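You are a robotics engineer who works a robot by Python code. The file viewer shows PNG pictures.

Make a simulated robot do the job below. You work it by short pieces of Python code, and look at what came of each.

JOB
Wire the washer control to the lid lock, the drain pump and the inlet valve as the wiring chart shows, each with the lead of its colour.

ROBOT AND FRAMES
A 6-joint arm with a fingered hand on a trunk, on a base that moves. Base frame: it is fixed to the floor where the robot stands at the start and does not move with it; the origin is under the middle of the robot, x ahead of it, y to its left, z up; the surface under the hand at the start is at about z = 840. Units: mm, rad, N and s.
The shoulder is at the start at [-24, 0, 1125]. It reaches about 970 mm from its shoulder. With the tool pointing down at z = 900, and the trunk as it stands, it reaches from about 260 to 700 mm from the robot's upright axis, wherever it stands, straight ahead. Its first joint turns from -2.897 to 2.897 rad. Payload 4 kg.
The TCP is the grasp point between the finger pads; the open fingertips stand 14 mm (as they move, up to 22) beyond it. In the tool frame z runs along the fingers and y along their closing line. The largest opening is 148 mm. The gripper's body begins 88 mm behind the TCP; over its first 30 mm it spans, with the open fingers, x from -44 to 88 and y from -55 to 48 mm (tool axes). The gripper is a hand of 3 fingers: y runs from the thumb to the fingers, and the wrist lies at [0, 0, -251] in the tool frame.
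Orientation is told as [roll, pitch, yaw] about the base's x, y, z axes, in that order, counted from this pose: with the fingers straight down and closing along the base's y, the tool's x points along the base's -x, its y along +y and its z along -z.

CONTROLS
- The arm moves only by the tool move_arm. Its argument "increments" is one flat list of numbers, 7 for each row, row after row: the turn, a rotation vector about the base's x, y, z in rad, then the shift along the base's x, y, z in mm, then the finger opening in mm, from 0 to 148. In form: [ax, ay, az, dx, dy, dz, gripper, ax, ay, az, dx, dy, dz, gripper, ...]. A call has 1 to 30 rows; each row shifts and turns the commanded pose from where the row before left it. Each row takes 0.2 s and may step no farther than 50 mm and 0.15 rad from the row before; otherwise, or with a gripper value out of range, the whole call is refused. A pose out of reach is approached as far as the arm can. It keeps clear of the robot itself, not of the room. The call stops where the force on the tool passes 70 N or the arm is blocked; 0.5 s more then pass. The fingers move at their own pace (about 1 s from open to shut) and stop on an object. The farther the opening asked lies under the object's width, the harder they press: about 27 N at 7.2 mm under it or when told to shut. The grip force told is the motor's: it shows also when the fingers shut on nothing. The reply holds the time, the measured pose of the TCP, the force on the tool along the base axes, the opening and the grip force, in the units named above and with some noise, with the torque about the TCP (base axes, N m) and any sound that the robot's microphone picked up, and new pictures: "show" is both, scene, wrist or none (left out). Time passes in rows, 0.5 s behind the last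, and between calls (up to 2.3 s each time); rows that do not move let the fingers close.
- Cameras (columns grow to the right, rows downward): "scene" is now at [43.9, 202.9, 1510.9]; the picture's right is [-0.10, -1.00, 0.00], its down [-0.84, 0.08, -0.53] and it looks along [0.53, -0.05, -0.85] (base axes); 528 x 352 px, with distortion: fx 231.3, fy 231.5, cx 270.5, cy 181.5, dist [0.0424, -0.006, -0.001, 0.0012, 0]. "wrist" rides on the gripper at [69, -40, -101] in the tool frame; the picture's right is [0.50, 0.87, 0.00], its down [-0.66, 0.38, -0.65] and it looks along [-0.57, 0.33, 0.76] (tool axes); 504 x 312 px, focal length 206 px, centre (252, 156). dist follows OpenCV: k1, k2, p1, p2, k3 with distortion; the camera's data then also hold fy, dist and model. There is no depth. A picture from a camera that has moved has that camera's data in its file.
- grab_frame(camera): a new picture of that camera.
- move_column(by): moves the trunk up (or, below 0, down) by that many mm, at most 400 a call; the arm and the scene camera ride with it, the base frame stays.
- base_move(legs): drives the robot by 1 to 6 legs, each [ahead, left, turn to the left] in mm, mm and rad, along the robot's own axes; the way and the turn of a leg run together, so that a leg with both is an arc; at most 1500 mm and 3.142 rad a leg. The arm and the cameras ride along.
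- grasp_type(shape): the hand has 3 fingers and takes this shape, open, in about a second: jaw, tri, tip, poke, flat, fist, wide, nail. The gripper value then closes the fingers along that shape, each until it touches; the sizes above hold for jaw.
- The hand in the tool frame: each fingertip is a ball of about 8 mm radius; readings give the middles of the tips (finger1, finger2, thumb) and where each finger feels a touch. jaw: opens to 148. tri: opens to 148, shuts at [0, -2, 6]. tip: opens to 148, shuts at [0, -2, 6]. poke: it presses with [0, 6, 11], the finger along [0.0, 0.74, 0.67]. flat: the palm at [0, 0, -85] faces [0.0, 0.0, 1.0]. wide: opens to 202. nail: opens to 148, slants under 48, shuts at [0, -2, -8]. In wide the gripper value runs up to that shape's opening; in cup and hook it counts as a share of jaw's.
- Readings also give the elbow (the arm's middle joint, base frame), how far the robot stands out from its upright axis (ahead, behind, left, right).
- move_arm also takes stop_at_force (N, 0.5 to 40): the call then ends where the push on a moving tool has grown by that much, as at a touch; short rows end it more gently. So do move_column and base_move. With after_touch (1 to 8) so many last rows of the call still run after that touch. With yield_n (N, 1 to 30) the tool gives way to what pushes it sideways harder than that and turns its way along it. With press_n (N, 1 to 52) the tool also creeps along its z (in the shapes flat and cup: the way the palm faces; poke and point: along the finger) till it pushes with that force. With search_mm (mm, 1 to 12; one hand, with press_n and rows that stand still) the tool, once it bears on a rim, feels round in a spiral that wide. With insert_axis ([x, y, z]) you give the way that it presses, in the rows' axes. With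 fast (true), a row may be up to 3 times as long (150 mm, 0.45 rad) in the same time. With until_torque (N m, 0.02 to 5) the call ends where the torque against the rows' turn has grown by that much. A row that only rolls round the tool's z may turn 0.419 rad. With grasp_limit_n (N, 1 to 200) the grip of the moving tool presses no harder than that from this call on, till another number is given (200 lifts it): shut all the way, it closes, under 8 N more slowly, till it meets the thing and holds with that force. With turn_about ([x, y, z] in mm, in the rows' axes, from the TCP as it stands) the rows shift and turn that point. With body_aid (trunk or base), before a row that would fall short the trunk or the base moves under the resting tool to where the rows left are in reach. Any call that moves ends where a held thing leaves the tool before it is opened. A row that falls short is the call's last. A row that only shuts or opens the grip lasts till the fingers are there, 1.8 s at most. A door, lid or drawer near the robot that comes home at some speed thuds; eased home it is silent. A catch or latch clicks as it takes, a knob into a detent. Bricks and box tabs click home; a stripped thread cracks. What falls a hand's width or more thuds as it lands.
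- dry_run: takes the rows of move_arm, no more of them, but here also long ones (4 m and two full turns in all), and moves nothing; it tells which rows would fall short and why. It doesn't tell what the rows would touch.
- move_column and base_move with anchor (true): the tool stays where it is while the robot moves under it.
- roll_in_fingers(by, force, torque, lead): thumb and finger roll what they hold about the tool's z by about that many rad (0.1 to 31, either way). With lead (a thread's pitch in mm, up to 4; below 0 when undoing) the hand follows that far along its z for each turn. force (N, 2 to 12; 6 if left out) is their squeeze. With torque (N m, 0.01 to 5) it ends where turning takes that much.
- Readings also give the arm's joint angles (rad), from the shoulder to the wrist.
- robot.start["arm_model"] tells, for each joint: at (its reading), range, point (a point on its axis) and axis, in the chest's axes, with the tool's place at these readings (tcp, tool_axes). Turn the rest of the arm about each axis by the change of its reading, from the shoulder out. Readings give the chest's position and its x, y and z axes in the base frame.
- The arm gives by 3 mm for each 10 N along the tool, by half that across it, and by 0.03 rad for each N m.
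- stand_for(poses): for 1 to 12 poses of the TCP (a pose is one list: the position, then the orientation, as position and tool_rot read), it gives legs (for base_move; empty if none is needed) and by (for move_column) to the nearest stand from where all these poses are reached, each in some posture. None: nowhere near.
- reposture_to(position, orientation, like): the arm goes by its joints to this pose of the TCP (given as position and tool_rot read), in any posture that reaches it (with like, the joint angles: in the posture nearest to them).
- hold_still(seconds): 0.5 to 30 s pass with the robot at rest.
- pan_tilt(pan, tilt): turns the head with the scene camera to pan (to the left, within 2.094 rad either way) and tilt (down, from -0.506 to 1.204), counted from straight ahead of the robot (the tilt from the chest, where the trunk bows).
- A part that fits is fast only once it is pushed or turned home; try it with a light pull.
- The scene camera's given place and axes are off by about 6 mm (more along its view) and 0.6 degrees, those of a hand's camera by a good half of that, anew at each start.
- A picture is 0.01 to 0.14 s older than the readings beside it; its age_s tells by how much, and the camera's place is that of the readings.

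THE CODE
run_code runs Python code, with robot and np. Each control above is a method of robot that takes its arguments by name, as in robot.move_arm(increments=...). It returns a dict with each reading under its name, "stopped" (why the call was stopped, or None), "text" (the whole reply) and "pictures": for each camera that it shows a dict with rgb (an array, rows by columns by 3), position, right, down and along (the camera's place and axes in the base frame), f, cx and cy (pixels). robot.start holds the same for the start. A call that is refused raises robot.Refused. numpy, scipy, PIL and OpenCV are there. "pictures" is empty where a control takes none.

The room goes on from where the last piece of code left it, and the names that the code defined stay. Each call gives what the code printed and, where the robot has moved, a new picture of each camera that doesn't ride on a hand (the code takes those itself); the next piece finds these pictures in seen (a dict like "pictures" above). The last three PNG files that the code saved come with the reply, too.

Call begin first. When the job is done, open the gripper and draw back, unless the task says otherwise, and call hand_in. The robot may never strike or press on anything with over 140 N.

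Request:
begin()

```text
The code runs in /workdir/runs/start0.
t: 0.0
position: [342.7, 41.6, 1150.2]
tool_rot: [0.0, 0.001, -0.001]
wrist_force: [0.0, 0.1, 0.0]
ft_torque: [0.0, 0.01, 0.01]
finger_gap: 148.0
gripper_force: 0.0
shape: jaw
fingertips: [[71.4, 41.5, 6.5], [-70.3, 40.7, 5.9], [-0.3, -82.0, 6.1]]
joint angles: [-0.126, -0.136, 0.0, 1.974, -0.017, 1.171, -1.44]
elbow: [13.4, -3.3, 1498.2]
trunk travel left (down, up): [-275.0, 42.0]
robot x, y, heading: [0.0, -3.6, 0.003]
stands out: [426.0, 278.0, 341.0, 260.0]
chest position: [-53.3, -0.3, 1129.4]
chest axes: [[0.9912, 0.0, -0.1322], [0.0, 1.0, 0.0], [0.1322, 0.0, 0.9912]]
head pan, tilt: [-0.099, 1.012]
at 0 s; pictures: scene
```

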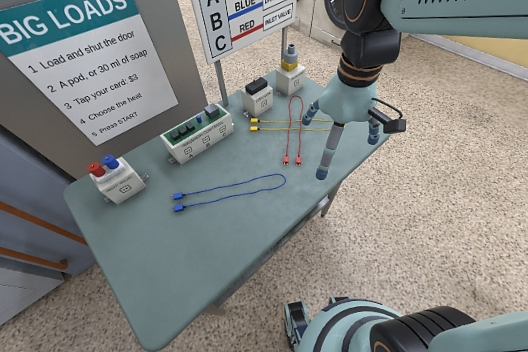

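```python
import numpy as np, cv2
from PIL import Image
print({k:v for k,v in robot.start.items() if k not in('pictures','text')})
for c,p in robot.start['pictures'].items():
    print(c,{k:v for k,v in p.items() if k!='rgb'})
def save(p,name,s=2):
    im=Image.fromarray(p['rgb']); im=im.resize((im.width*s,im.height*s),Image.LANCZOS); im.save(name)
r=robot.grab_frame(camera='wrist'); print(r.keys()); 
print(r['text'])
save(r['pictures']['wrist'],'w.png')
r=robot.grab_frame(camera='scene'); save(r['pictures']['scene'],'s.png',3)
```

```text
{'stopped': None, 't': 0.0, 'position': [342.7, 41.6, 1150.2], 'tool_rot': [0.0, 0.001, -0.001], 'wrist_force': [0.0, 0.1, 0.0], 'ft_torque': [0.0, 0.01, 0.01], 'finger_gap': 148.0, 'gripper_force': 0.0, 'shape': 'jaw', 'fingertips': [[71.4, 41.5, 6.5], [-70.3, 40.7, 5.9], [-0.3, -82.0, 6.1]], 'joint angles': [-0.126, -0.136, 0.0, 1.974, -0.017, 1.171, -1.44], 'elbow': [13.4, -3.3, 1498.2], 'trunk travel left (down, up)': [-275.0, 42.0], 'robot x, y, heading': [0.0, -3.6, 0.003], 'stands out': [426.0, 278.0, 341.0, 260.0], 'chest position': [-53.3, -0.3, 1129.4], 'chest axes': [[0.9912, 0.0, -0.1322], [0.0, 1.0, 0.0], [0.1322, 0.0, 0.9912]], 'head pan, tilt': [-0.099, 1.012], 'arm_model': {'at': [-0.12497, -0.13526, 0.0, 1.97414, -0.0178, 1.17112, -1.4399], 'range': [[-2.86234, 2.86234], [-1.46608, 2.05949], [0.0, 0.0], [0.03491, 2.56563], [-2.86234, 2.86234], [-2.00713, 2.00713], [-3.00197, 3.00197]], 'point': [[30.0, 0.0, -167.5], [30.0, 0.0, 0.0], [15.0, -1.9, 111.3], [17.3, -1.6, 376.1], [133.1, 13.0, 383.5], [357.9, 41.2, 321.2], [367.2, 41.2, 251.9]], 'axis': [[0.0, 0.0, -1.0], [-0.1247, 0.9922, 0.0], [0.0, 0.0, 0.0], [-0.1247, 0.9922, 0.0], [0.9568, 0.1202, -0.2648], [-0.1294, 0.9914, -0.0172], [0.1323, 0.0001, -0.9912]], 'slides':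 [False, False, False, False, False, False, False], 'tcp': [391.1, 41.2, 72.8], 'tool_axes': [[-0.9912, 0.0001, -0.1323], [0.0001, 1.0, 0.0001], [0.1323, 0.0001, -0.9912]]}}
scene {'position': array([  43.9,  202.9, 1510.9]), 'right': array([-0.099 , -0.9951,  0.    ]), 'down': array([-0.8439,  0.084 , -0.5298]), 'along': array([ 0.5272, -0.0524, -0.8481]), 'f': 231.3, 'cx': 270.5, 'cy': 181.5, 'fy': 231.5, 'dist': array([ 0.0424, -0.006 , -0.001 ,  0.0012,  0.    ]), 'model': 'radial', 'age_s': 0.026}
wrist {'position': array([ 273.1,    1.7, 1249.8]), 'right': array([-5.006e-01,  8.657e-01, -4.000e-04]), 'down': array([0.6541, 0.3785, 0.6548]), 'along': array([ 0.567 ,  0.3276, -0.7558]), 'f': 206.5, 'cx': 252.0, 'cy': 156.0, 'age_s': 0.034}
dict_keys(['stopped', 'text', 'taken', 'pictures'])
taken
at 0 s; pictures: w.png, s.png
```

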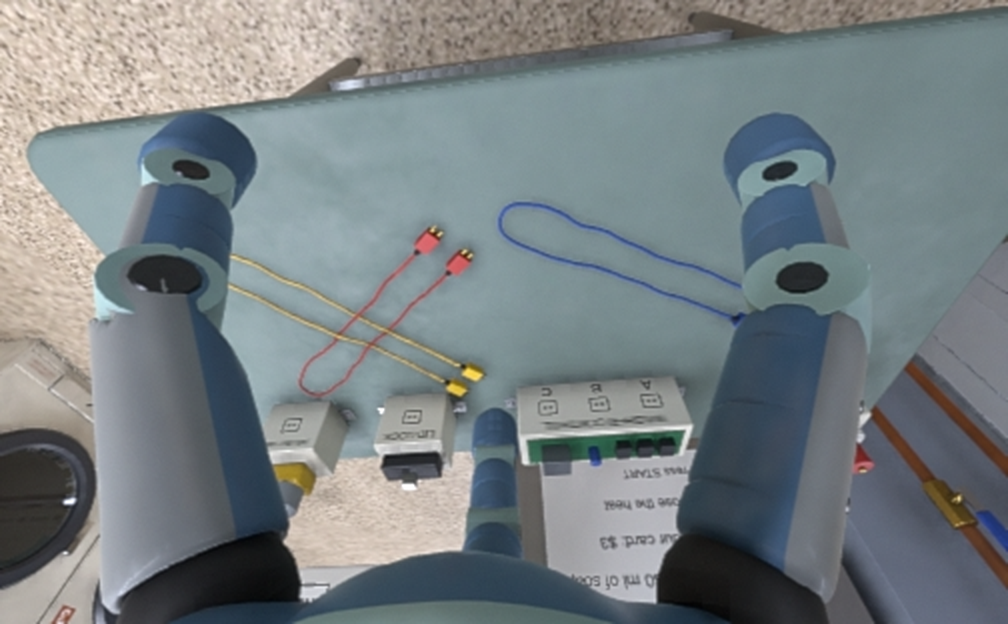

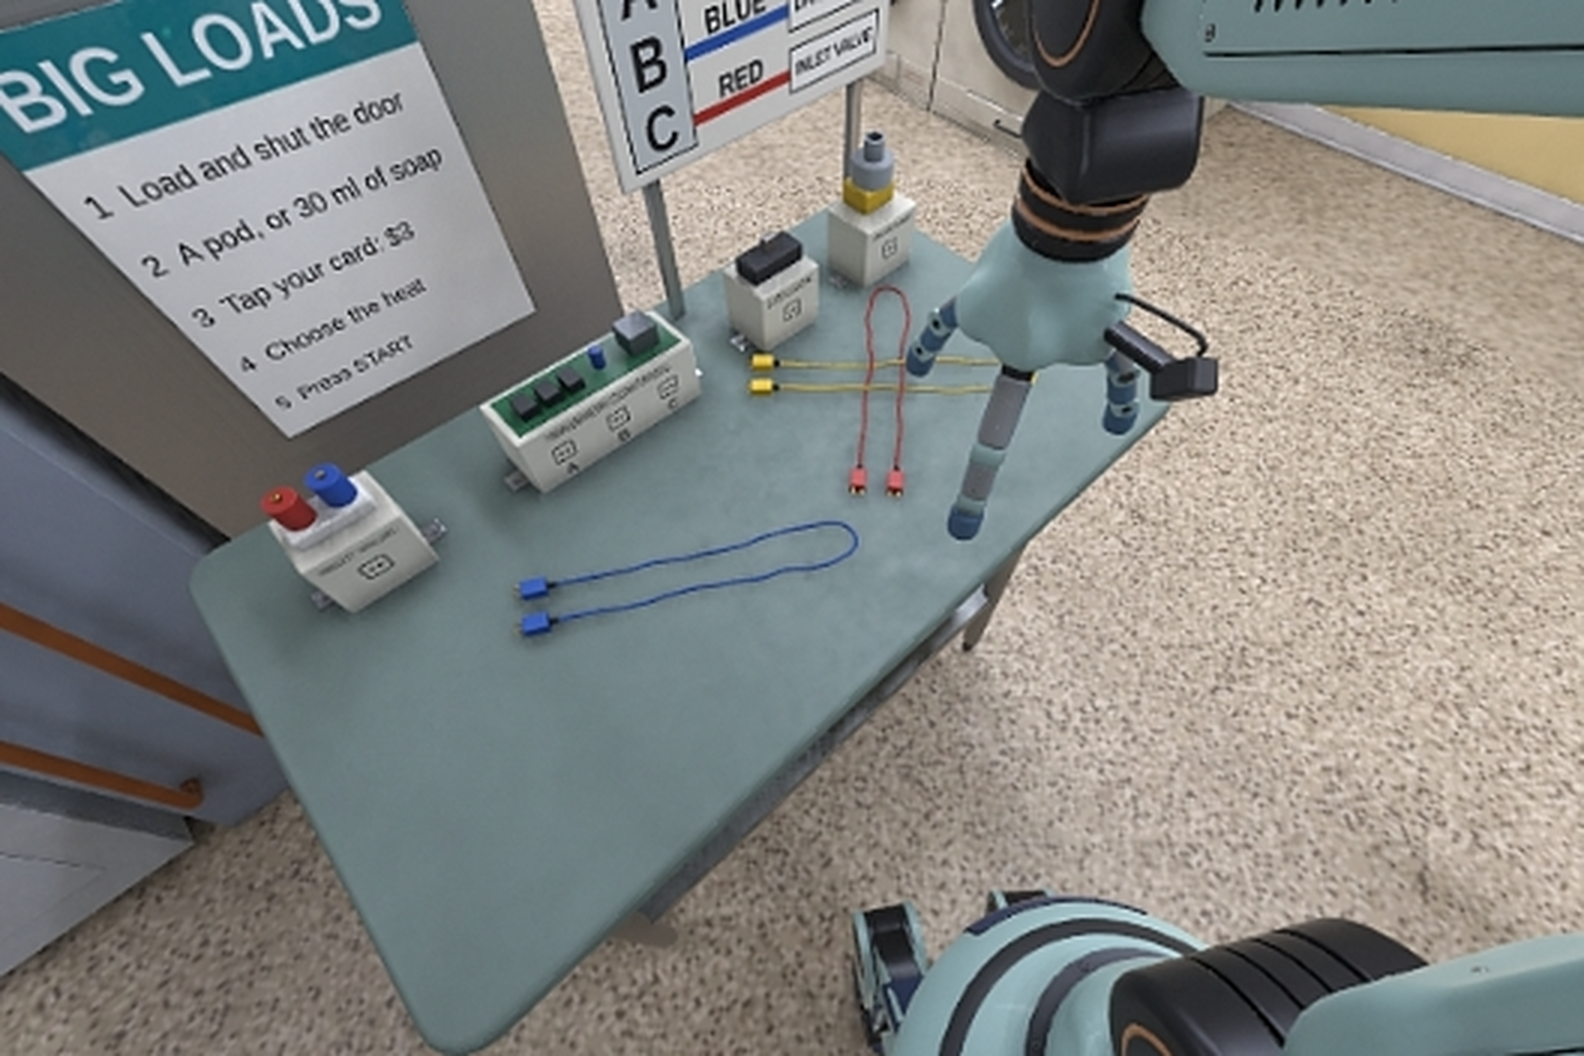

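```python
r=robot.pan_tilt(pan=-0.3,tilt=0.55); print(r['text']); save(r['pictures']['scene'],'s.png',3)
P_chart=r['pictures']['scene']
r=robot.pan_tilt(pan=-0.099,tilt=0.95); print(r['text']); P0=r['pictures']['scene']; save(P0,'s2.png',3)
```

```text
t: 1.3
position: [342.7, 41.6, 1150.2]
tool_rot: [0.0, 0.001, -0.001]
wrist_force: [1.2, 0.2, 0.3]
ft_torque: [0.01, 0.0, 0.0]
finger_gap: 148.0
gripper_force: 0.0
shape: jaw
fingertips: [[71.4, 41.5, 6.5], [-70.3, 40.7, 5.9], [-0.3, -82.0, 6.1]]
joint angles: [-0.126, -0.136, 0.0, 1.974, -0.017, 1.171, -1.44]
elbow: [13.4, -3.3, 1498.2]
trunk travel left (down, up): [-275.0, 42.0]
robot x, y, heading: [0.0, -3.6, 0.003]
stands out: [426.0, 278.0, 358.0, 260.0]
chest position: [-53.3, -0.3, 1129.4]
chest axes: [[0.9912, 0.0, -0.1322], [0.0, 1.0, 0.0], [0.1322, 0.0, 0.9912]]
head pan, tilt: [-0.302, 0.55]
t: 2.6
position: [342.7, 41.6, 1150.2]
tool_rot: [0.0, 0.001, -0.001]
wrist_force: [-0.8, 0.5, -0.5]
ft_torque: [-0.03, 0.0, -0.01]
finger_gap: 148.0
gripper_force: 0.0
shape: jaw
fingertips: [[71.4, 41.5, 6.5], [-70.3, 40.7, 5.9], [-0.3, -82.0, 6.1]]
joint angles: [-0.126, -0.136, 0.0, 1.974, -0.017, 1.171, -1.44]
elbow: [13.4, -3.3, 1498.2]
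trunk travel left (down, up): [-275.0, 42.0]
robot x, y, heading: [0.0, -3.6, 0.003]
stands out: [426.0, 278.0, 341.0, 260.0]
chest position: [-53.2, -0.3, 1129.4]
chest axes: [[0.9912, 0.0, -0.1322], [0.0, 1.0, 0.0], [0.1322, 0.0, 0.9912]]
head pan, tilt: [-0.099, 0.948]
at 3 s; pictures: scene, s.png, s2.png
```

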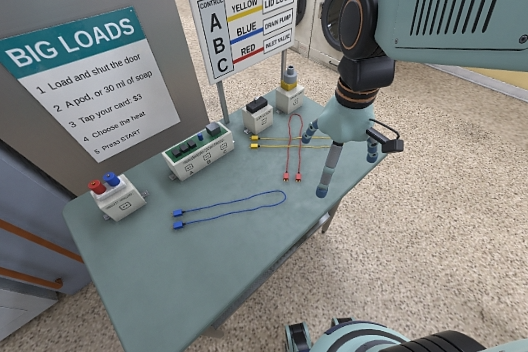

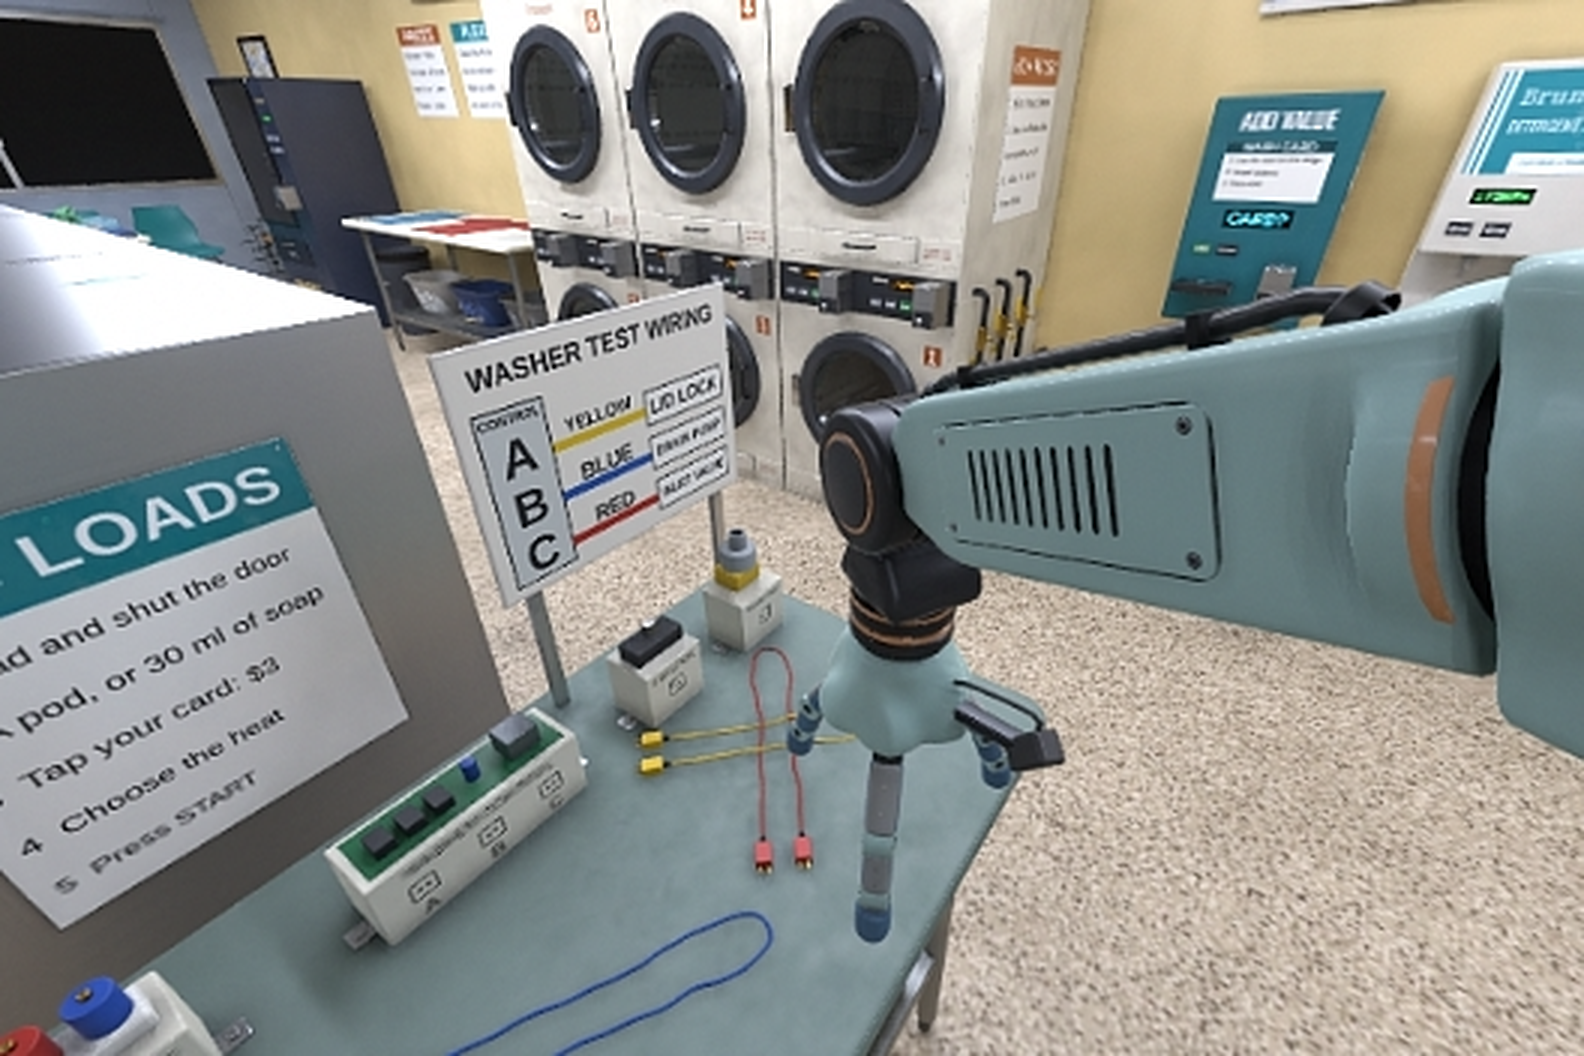

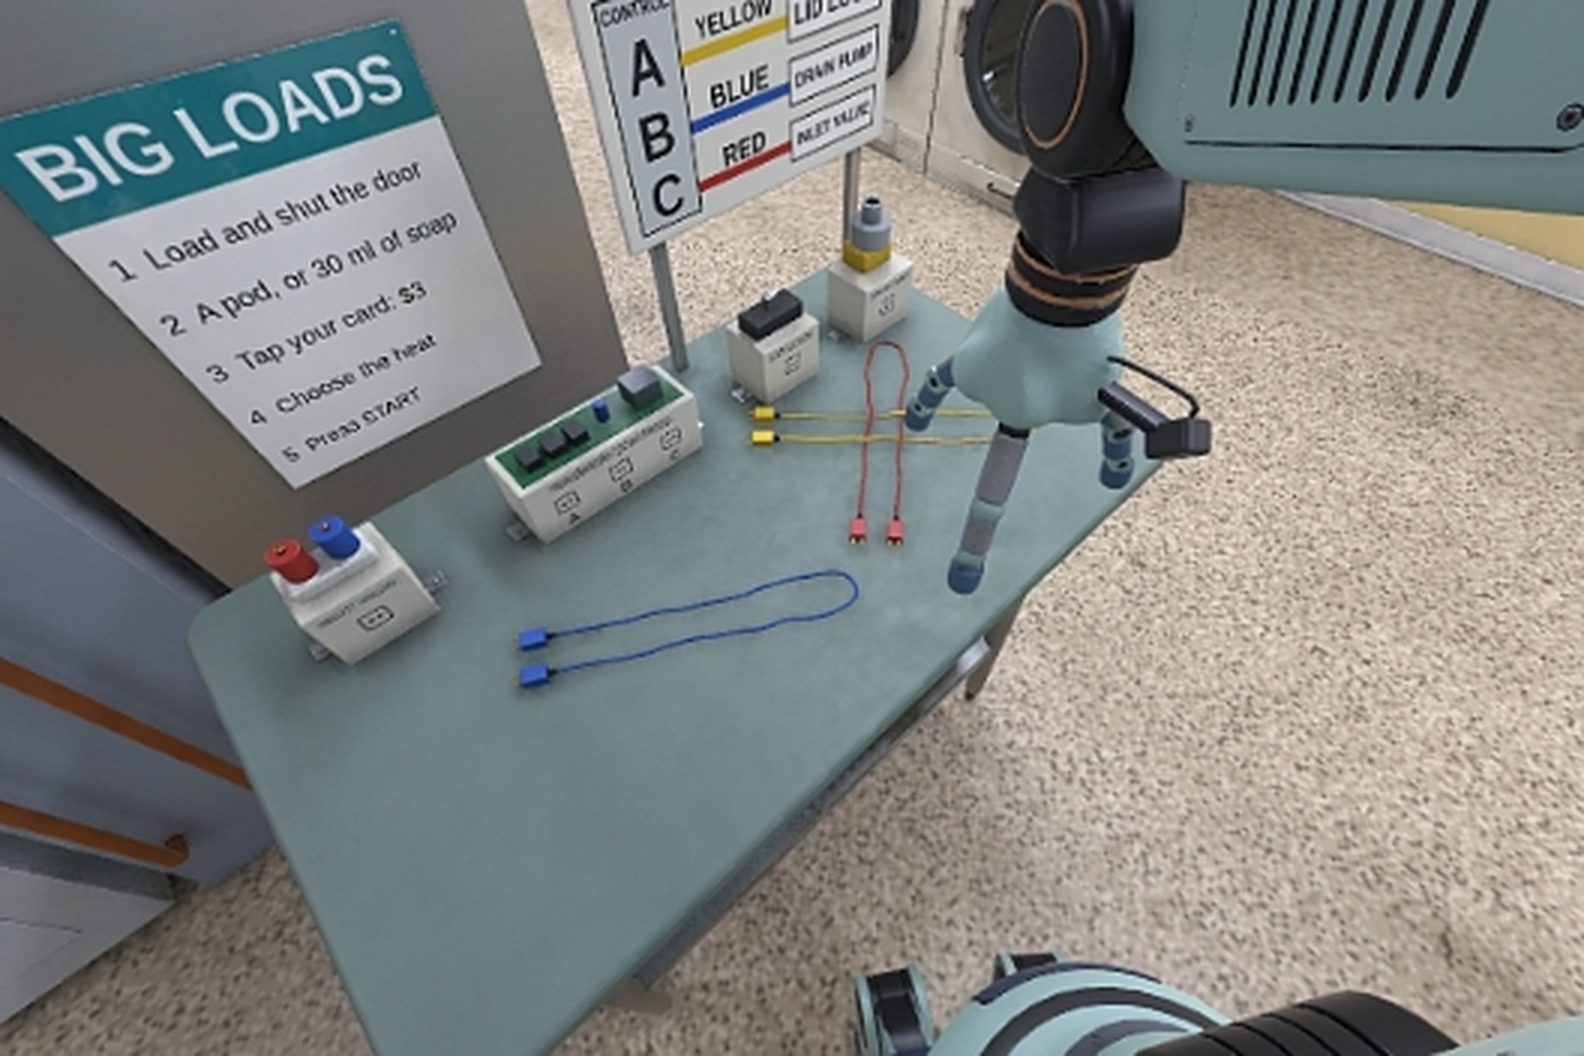

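```python
from scipy.spatial.transform import Rotation as Rot
np.set_printoptions(precision=2,suppress=True,linewidth=150)
def Kd(p):
    K=np.array([[p['f'],0,p['cx']],[0,p.get('fy',p['f']),p['cy']],[0,0,1.]]); d=np.array(p.get('dist',np.zeros(5)),float); return K,d
def camR(p): return np.array([p['right'],p['down'],p['along']],float).T
def ray(p,u,v):
    K,d=Kd(p); n=cv2.undistortPoints(np.array([[[u,v]]],float),K,d)[0,0]
    w=camR(p)@np.array([n[0],n[1],1]); return np.array(p['position'],float),w/np.linalg.norm(w)
def onz(p,u,v,z=840):
    o,w=ray(p,u,v); return o+w*(z-o[2])/w[2]
def proj(p,X):
    X=np.atleast_2d(np.array(X,float)); K,d=Kd(p); c=(X-np.array(p['position']))@camR(p)
    return cv2.projectPoints(c,np.zeros(3),np.zeros(3),K,d)[0][:,0]
def tri(obs):
    A=np.zeros((3,3));b=np.zeros(3)
    for p,u,v in obs:
        o,w=ray(p,u,v);M=np.eye(3)-np.outer(w,w);A+=M;b+=M@o
    X=np.linalg.solve(A,b); return X,[proj(p,X)[0]-[u,v] for p,u,v in obs]
def s3(u,v,s=3): return (u+.5)/s-.5,(v+.5)/s-.5
pts=dict(blue1=(532,638),blue2=(535,675),blueloop=(857,590),red1=(857,528),red2=(895,530),redloop=(885,342),y1=(763,413),y2=(763,437),
 ctlL=(545,541),ctlR=(703,445),valveL=(352,663),valveR=(440,608),lockL=(768,403),lockR=(819,368),pumpL=(868,342),pumpR=(909,315),
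 tabFL=(188,635),tabFR=(850,255),tabN1=(560,1040),tabN2=(1160,465),postL=(682,370))
for k,(u,v) in pts.items(): print(k,onz(P0,*s3(u,v)))
def topview(p,x0,x1,y0,y1,z=840,s=1.0):
    xs=np.arange(x1,x0,-1/s); ys=np.arange(y1,y0,-1/s)
    G=np.stack(np.meshgrid(xs,ys,indexing='ij'),-1).reshape(-1,2)
    uv=proj(p,np.c_[G,np.full(len(G),z)]).reshape(len(xs),len(ys),2).astype(np.float32)
    im=cv2.remap(p['rgb'],uv[...,0],uv[...,1],cv2.INTER_CUBIC)
    return im
im=topview(P0,0,1100,-700,900,s=0.8).copy()
for x in range(0,1101,100):
    cv2.line(im,(0,int((1100-x)*.8)),(im.shape[1],int((1100-x)*.8)),(255,255,255),1); cv2.putText(im,str(x),(2,int((1100-x)*.8)-2),0,.4,(255,255,0))
for y in range(-700,901,100):
    cv2.line(im,(int((900-y)*.8),0),(int((900-y)*.8),im.shape[0]),(255,255,255),1); cv2.putText(im,str(y),(int((900-y)*.8)+2,12),0,.4,(255,255,0))
Image.fromarray(im).save('t.png')
```

```text
blue1 [437.95 470.27 840.  ]
blue2 [393.19 461.17 840.  ]
blueloop [463.42 109.67 840.  ]
red1 [551.63  97.51 840.  ]
red2 [543.98  51.95 840.  ]
redloop [895.71   7.87 840.  ]
y1 [762.43 200.   840.  ]
y2 [716.53 202.69 840.  ]
ctlL [569.25 472.52 840.  ]
ctlR [709.61 283.25 840.  ]
valveL [427.3  652.42 840.  ]
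valveR [486.69 576.22 840.  ]
lockL [781.62 191.85 840.  ]
lockR [847.56 113.03 840.  ]
pumpL [898.38  33.35 840.  ]
pumpR [956.07 -39.54 840.  ]
tabFL [479.53 831.52 840.  ]
tabFR [1126.41   31.06  840.  ]
tabN1 [ 76.97 398.32 840.  ]
tabN2 [ 613.17 -304.48  840.  ]
postL [862.66 312.19 840.  ]
at 3 s; pictures: t.png
```

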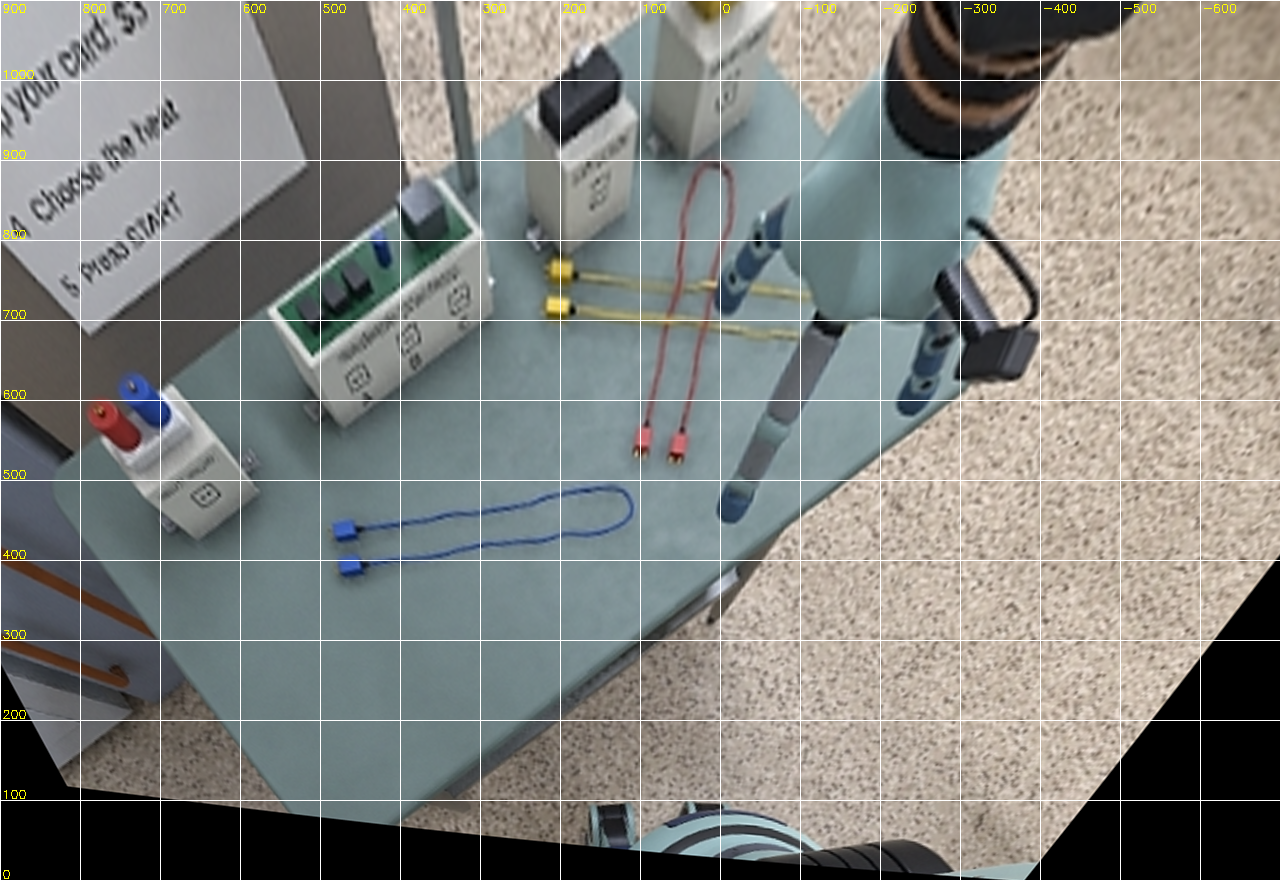

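```python
last={}
def upd(r):
    global last; last=r; return r
def brief(r=None):
    r=r or last
    print('t',r['t'],'pos',r['position'],'rot',r['tool_rot'],'F',r['wrist_force'],'T',r['ft_torque'],'gap',r['finger_gap'],'gf',r['gripper_force'],'stopped',r['stopped'],{k:v for k,v in r.items() if k not in KN})
KN=set(robot.start.keys())|{'text','pictures'}
def grip(g,n=1,**k): 
    return upd(robot.move_arm(increments=[0,0,0,0,0,0,g]*n,**k))
ims=[]
for sh in ['tip','nail']:
    r=upd(robot.grasp_type(shape=sh)); print(sh,r['fingertips'],r['finger_gap'])
    for g in [60,45,34,22,10]:
        r=grip(g); print(g,r['finger_gap'],r['fingertips'])
        if g==22:
            ims.append(robot.grab_frame(camera='wrist')['pictures']['wrist']['rgb'])
            s=robot.grab_frame(camera='scene')['pictures']['scene']['rgb']
            ims.append(cv2.resize(s[90:194,280:448],(504,312),interpolation=cv2.INTER_CUBIC))
Image.fromarray(np.vstack([np.hstack(ims[:2]),np.hstack(ims[2:])])).resize((1512,936),Image.LANCZOS).save('w.png')
```

```text
tip [[71.4, 41.5, 6.5], [-70.3, 40.7, 5.9], [-0.3, -82.0, 6.1]] 148.0
60 58.4 [[31.9, 18.9, 6.1], [-33.1, 18.8, 5.4], [0.2, -37.4, 5.8]]
45 46.0 [[26.3, 15.2, 4.8], [-25.7, 15.1, 5.1], [-0.1, -29.4, 6.2]]
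34 33.0 [[20.6, 12.5, 6.3], [-20.4, 12.3, 6.3], [-0.2, -23.8, 5.8]]
22 22.2 [[16.0, 10.0, 4.4], [-15.8, 9.9, 5.4], [0.1, -19.3, 5.5]]
10 9.9 [[6.7, 3.8, 3.6], [-7.2, 4.8, 4.8], [-0.4, -8.6, 3.7]]
nail [[68.6, 40.2, 6.2], [-68.4, 39.8, 6.7], [-0.3, -80.7, 6.3]] 141.1
60 59.2 [[27.8, 17.8, -2.6], [-28.5, 16.9, -1.5], [0.1, -35.5, -0.3]]
45 46.3 [[26.5, 15.2, -8.3], [-25.4, 15.0, -8.4], [-0.4, -29.6, -8.6]]
34 33.9 [[20.7, 12.9, -9.2], [-20.9, 13.3, -8.9], [-0.4, -24.8, -8.6]]
22 20.5 [[12.5, 7.0, -11.7], [-13.5, 7.5, -10.7], [-0.4, -17.6, -10.7]]
10 10.5 [[9.8, 5.6, -9.2], [-8.2, 4.3, -9.6], [0.1, -13.1, -9.3]]
at 17 s; pictures: scene, w.png
```

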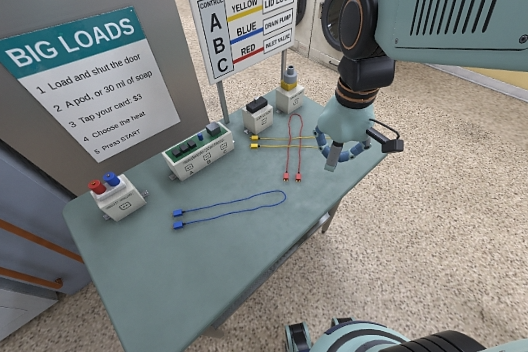

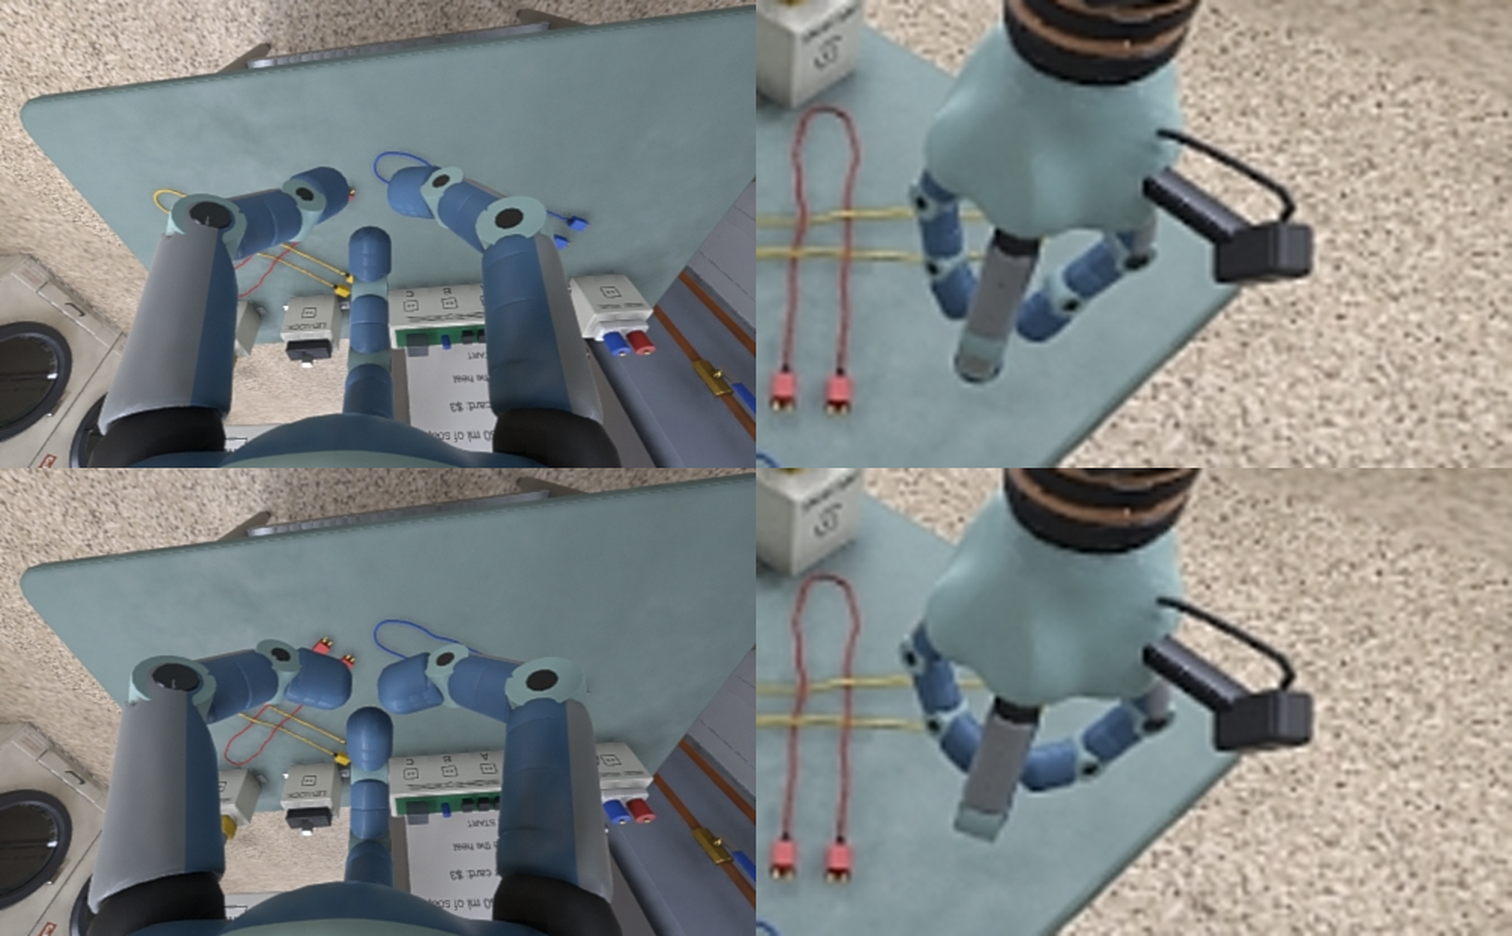

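```python
r=upd(robot.grasp_type(shape='tip'))
r=upd(robot.pan_tilt(pan=-0.9,tilt=1.2)); Pa=r['pictures']['scene']; save(Pa,'s.png',2)
r=upd(robot.pan_tilt(pan=0.7,tilt=1.2)); Pb=r['pictures']['scene']; save(Pb,'s2.png',2)
for z in (0,100,200,300):
    print(z,onz(P0,*s3(860,980),z),onz(P0,*s3(915,968),z),onz(P0,*s3(1020,955),z))
print('legs',onz(P0,*s3(972,697),0),onz(P0,*s3(665,1005),0))
```

```text
0 [145.01 105.65   0.  ] [153.7    1.64   0.  ] [ 156.08 -197.07    0.  ]
100 [138.62 112.04 100.  ] [146.73  14.89 100.  ] [ 148.96 -170.71  100.  ]
200 [132.23 118.42 200.  ] [139.77  28.13 200.  ] [ 141.83 -144.36  200.  ]
300 [125.83 124.8  300.  ] [132.8   41.38 300.  ] [ 134.71 -118.    300.  ]
legs [ 664.68 -230.27    0.  ] [143.4  460.74   0.  ]
at 21 s; pictures: scene, s.png, s2.png
```

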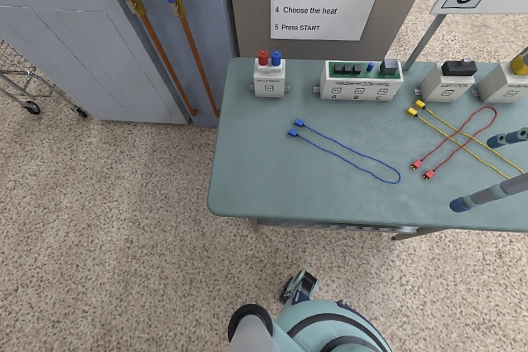

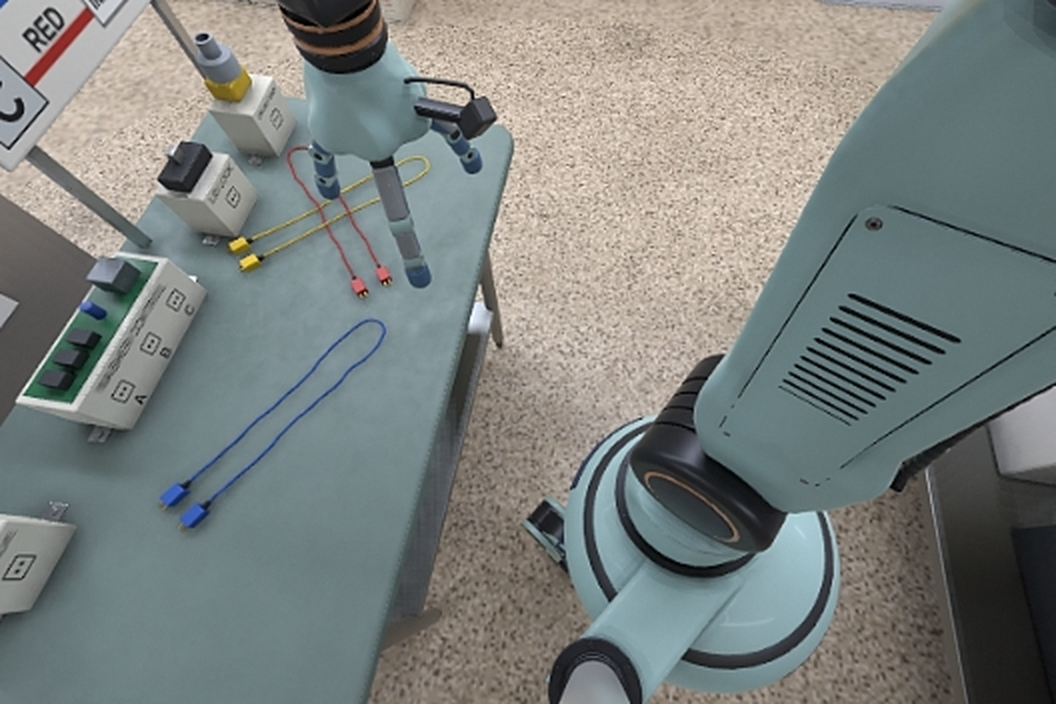

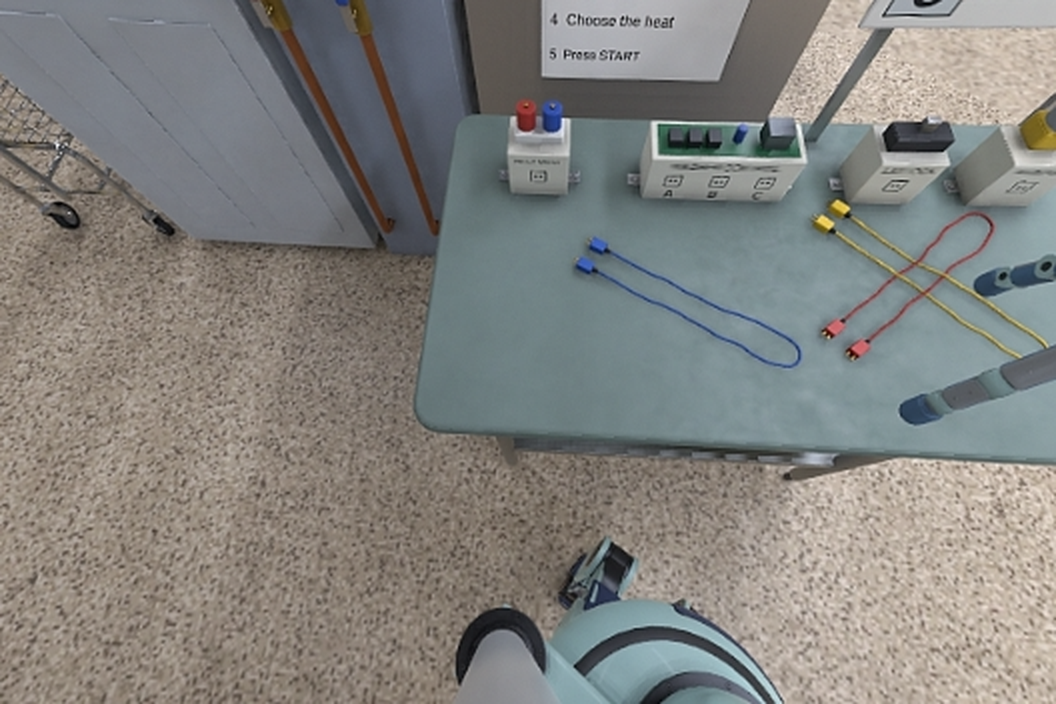

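```python
TH=np.radians(37.4)
U=np.array([np.cos(TH),np.sin(TH),0]);V=np.array([-np.sin(TH),np.cos(TH),0]);Z=np.array([0,0,1.])
TM=np.array([U,V,Z]).T
def T(X): return np.array(X,float)@TM     # base -> table frame
def B(x): return TM@np.array(x,float)     # table -> base
print('cab',T(onz(Pa,465,240,0)),T(onz(Pa,482,350,0)))
r=upd(robot.base_move(legs=[[0,0,0.65]])); print(r['text'])
r=upd(robot.pan_tilt(pan=-1.4,tilt=1.0)); save(r['pictures']['scene'],'s.png',2)
r=upd(robot.pan_tilt(pan=-0.3,tilt=0.95)); P1=r['pictures']['scene']; save(P1,'s2.png',3)
```

```text
cab [-1031.72  -339.56    -0.  ] [-1014.42   230.19    -0.  ]
t: 23.6
position: [248.6, 239.9, 1150.7]
tool_rot: [-0.001, 0.0, 0.647]
wrist_force: [0.2, 0.2, 0.1]
ft_torque: [0.0, -0.01, 0.01]
finger_gap: 147.8
gripper_force: 0.1
shape: tip
fingertips: [[70.3, 41.8, 5.7], [-71.1, 41.3, 5.1], [0.4, -82.2, 5.8]]
joint angles: [-0.126, -0.134, 0.0, 1.974, -0.017, 1.171, -1.44]
elbow: [11.2, 6.7, 1501.0]
trunk travel left (down, up): [-275.0, 42.0]
robot x, y, heading: [3.7, -2.8, 0.652]
stands out: [426.0, 278.0, 398.0, 260.0]
chest position: [-43.4, -32.7, 1129.9]
chest axes: [[0.79, 0.5986, -0.1323], [-0.6039, 0.797, -0.0001], [0.1054, 0.0799, 0.9912]]
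head pan, tilt: [0.702, 1.199]
at 28 s; pictures: scene, s.png, s2.png
```

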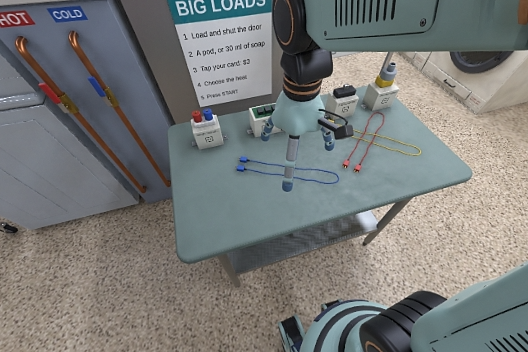

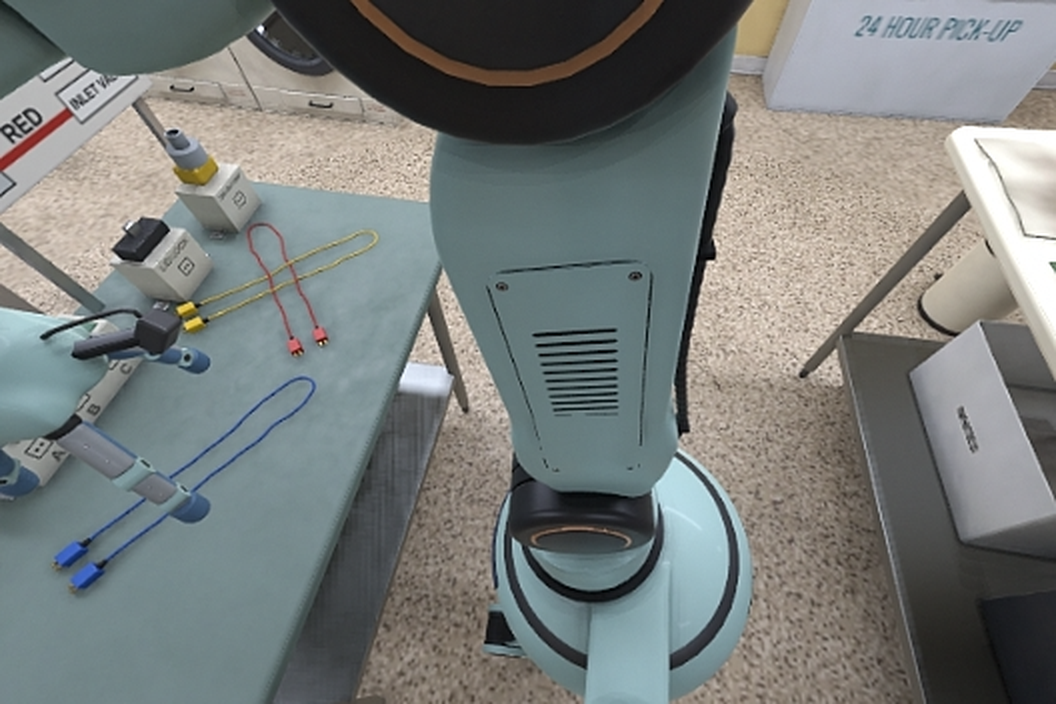

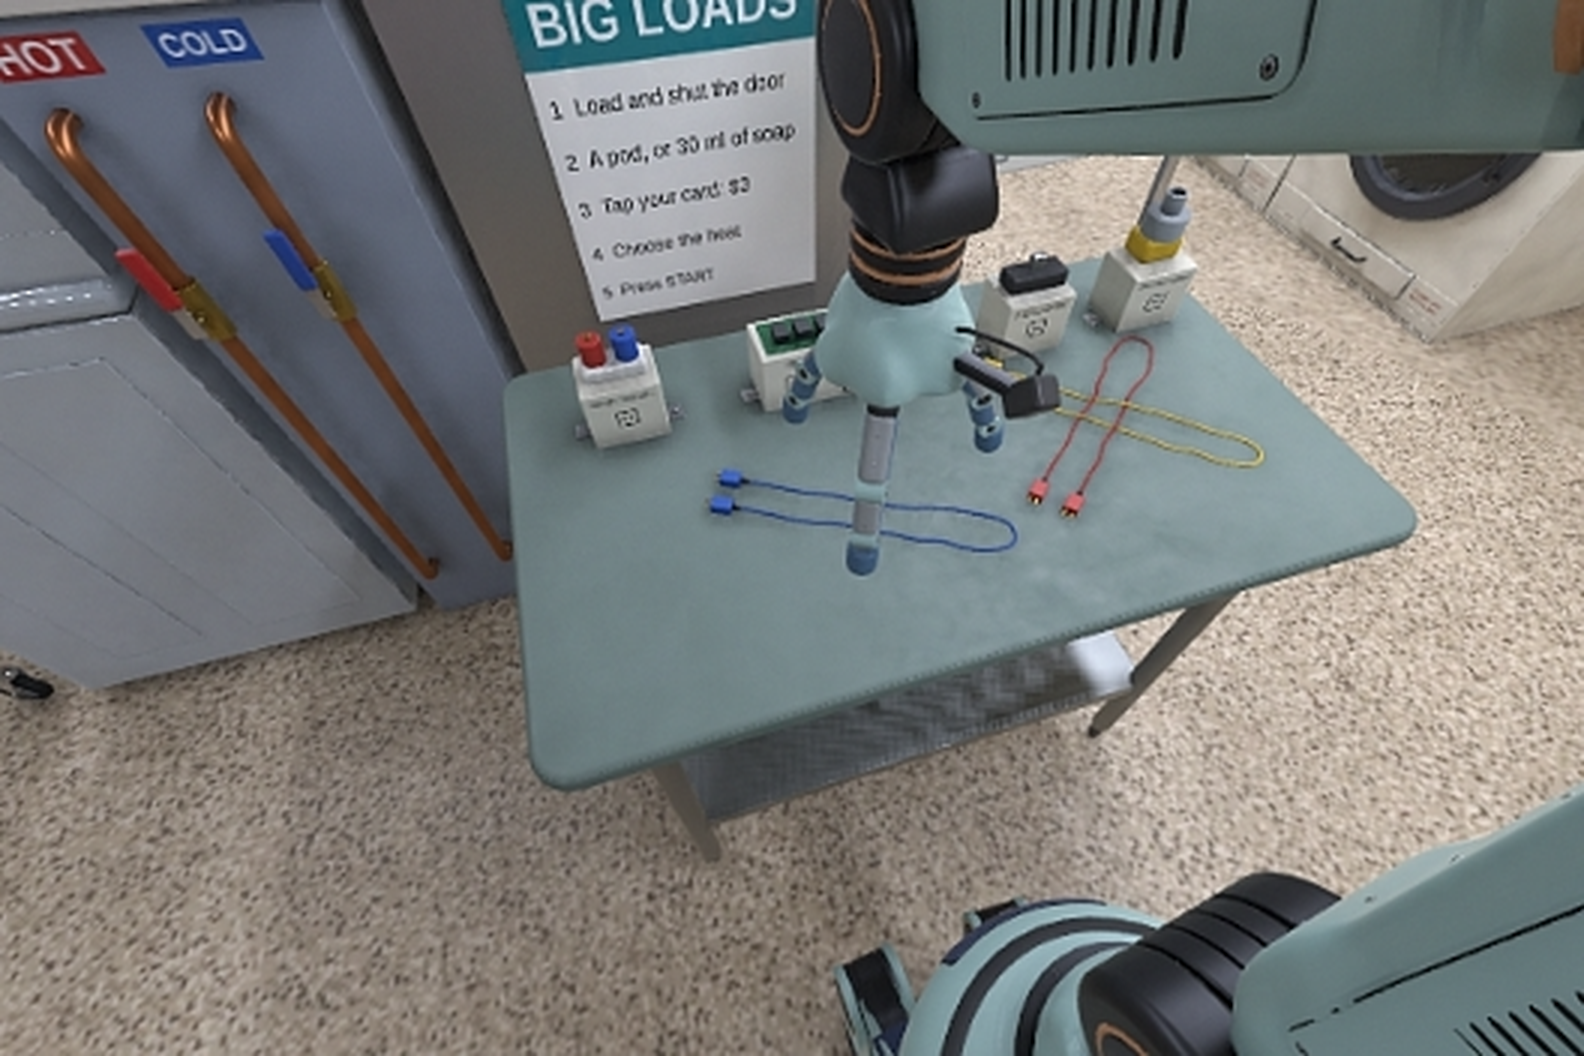

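```python
R0=np.diag([-1.,1,-1])
def curR(r=None): return Rot.from_euler('xyz',(r or last)['tool_rot']).as_matrix()@R0
def curP(r=None): return np.array((r or last)['position'],float)
def Rz(a): return Rot.from_euler('z',a,degrees=True).as_matrix()
def Ry(a): return Rot.from_euler('y',a,degrees=True).as_matrix()
def Rx(a): return Rot.from_euler('x',a,degrees=True).as_matrix()
def ori(yaw=0,tilt=0,spin=0):
    # table frame: heading yaw, fingers tilted forward by tilt, hand spun about its own axis by spin (ccw from above)
    return TM@Rz(yaw)@Ry(-tilt)@Rz(spin)@R0
G=148
def rows_to(p,R,g,p0=None,Ra=None,step=35,astep=0.12):
    p0=curP() if p0 is None else p0; Ra=curR() if Ra is None else Ra
    rv=Rot.from_matrix(R@Ra.T).as_rotvec(); d=np.array(p)-p0
    n=int(max(1,np.ceil(np.linalg.norm(d)/step),np.ceil(np.linalg.norm(rv)/astep)))
    return [list(rv/n)+list(d/n)+[g] for _ in range(n)]
def flat(rows): return [float(x) for r in rows for x in r]
def go(pt,R=None,g=None,step=35,astep=0.12,check=True,q=False,**k):
    global G
    if g is not None: G=g
    R=curR() if R is None else R
    rows=rows_to(B(pt),R,G,step=step,astep=astep)
    if check and len(rows)<=30:
        d=robot.dry_run(increments=flat(rows))
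        global DRY; DRY=d
    for i in range(0,len(rows),30):
        r=upd(robot.move_arm(increments=flat(rows[i:i+30]),**k))
        if r['stopped']: print('STOPPED',r['stopped']); break
    if not q: st()
    return r
def st(r=None):
    r=r or last
    Rt=TM.T@curR(r)@R0
    print('t',r['t'],'P',T(r['position']),'rpy',np.degrees(Rot.from_matrix(Rt).as_euler('xyz')),'F',T(r['wrist_force']),'gap',r['finger_gap'],'gf',r['gripper_force'],r['stopped'] or '',{k:v for k,v in r.items() if k not in KN} or '')
def wpic():
    p=robot.grab_frame(camera='wrist')['pictures']['wrist']; p['tcp']=curP(); p['R']=curR(); return p
def spic(): return robot.grab_frame(camera='scene')['pictures']['scene']
def crop(p,c,w=80,h=None,s=6,rot=False):
    h=h or w; u,v=int(round(c[0])),int(round(c[1]))
    im=np.pad(p['rgb'],((300,300),(300,300),(0,0)))[v-h//2+300:v+h//2+300,u-w//2+300:u+w//2+300]
    return cv2.resize(im,None,fx=s,fy=s,interpolation=cv2.INTER_CUBIC)
d=robot.dry_run(increments=flat(rows_to(B([610,117,900]),ori(0),148))); print(d)
```

```text
{'stopped': None, 'text': 'every row is in reach\nfingertips at the last pose, as now bent (base frame): [[332.0, 453.0, 893.0], [445.0, 539.0, 893.0], [463.0, 398.0, 893.0]]', 'every row is in reach': '', 'fingertips at the last pose, as now bent (base frame)': [[332.0, 453.0, 893.0], [445.0, 539.0, 893.0], [463.0, 398.0, 893.0]], 'pictures': {}}
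at 28 s; pictures: scene
```

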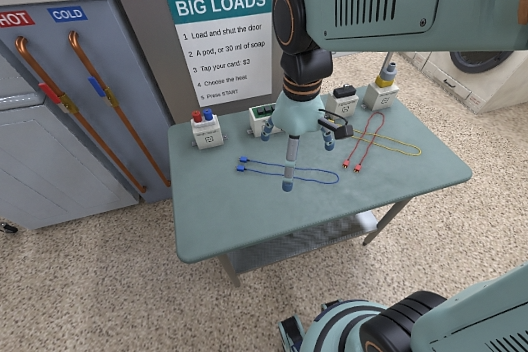

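```python
go([560,110,960],ori(0),148)
W1=wpic(); save(W1,'w.png',3)
go([600,125,880],ori(0),148)
W2=wpic(); save(W2,'w2.png',3)
print(last['text'])
```

```text
t 29.9 P [559.73 112.71 958.5 ] rpy [-0.    0.34 -0.16] F [-0.44 -0.42 -0.2 ] gap 147.8 gf 0.1  {"joints allow a turn about the tool's z of": [4.363, -1.571]}
t 31.1 P [598.79 121.99 879.7 ] rpy [-0.23 -0.23 -0.16] F [-0.52  0.14 -0.7 ] gap 147.8 gf 0.1  {"joints allow a turn about the tool's z of": [4.363, -1.571]}
t: 31.1
position: [401.6, 460.6, 879.7]
tool_rot: [-0.004, -0.004, 0.65]
wrist_force: [-0.5, -0.2, -0.7]
ft_torque: [0.0, -0.01, 0.01]
finger_gap: 147.8
gripper_force: 0.1
shape: tip
fingertips: [[70.3, 41.8, 5.7], [-71.1, 41.3, 5.1], [0.4, -82.2, 5.8]]
joint angles: [-0.201, 0.853, 0.0, 1.213, -0.037, 0.942, -1.349]
elbow: [205.1, 231.6, 1302.7]
joints allow a turn about the tool's z of: [4.363, -1.571]
trunk travel left (down, up): [-275.0, 42.0]
robot x, y, heading: [3.7, -2.9, 0.652]
stands out: [682.0, 278.0, 351.0, 260.0]
chest position: [-43.4, -32.9, 1129.9]
chest axes: [[0.7899, 0.5989, -0.1322], [-0.6042, 0.7969, 0.0], [0.1054, 0.0799, 0.9912]]
head pan, tilt: [-0.302, 0.949]
at 31 s; pictures: scene, w.png, w2.png
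```

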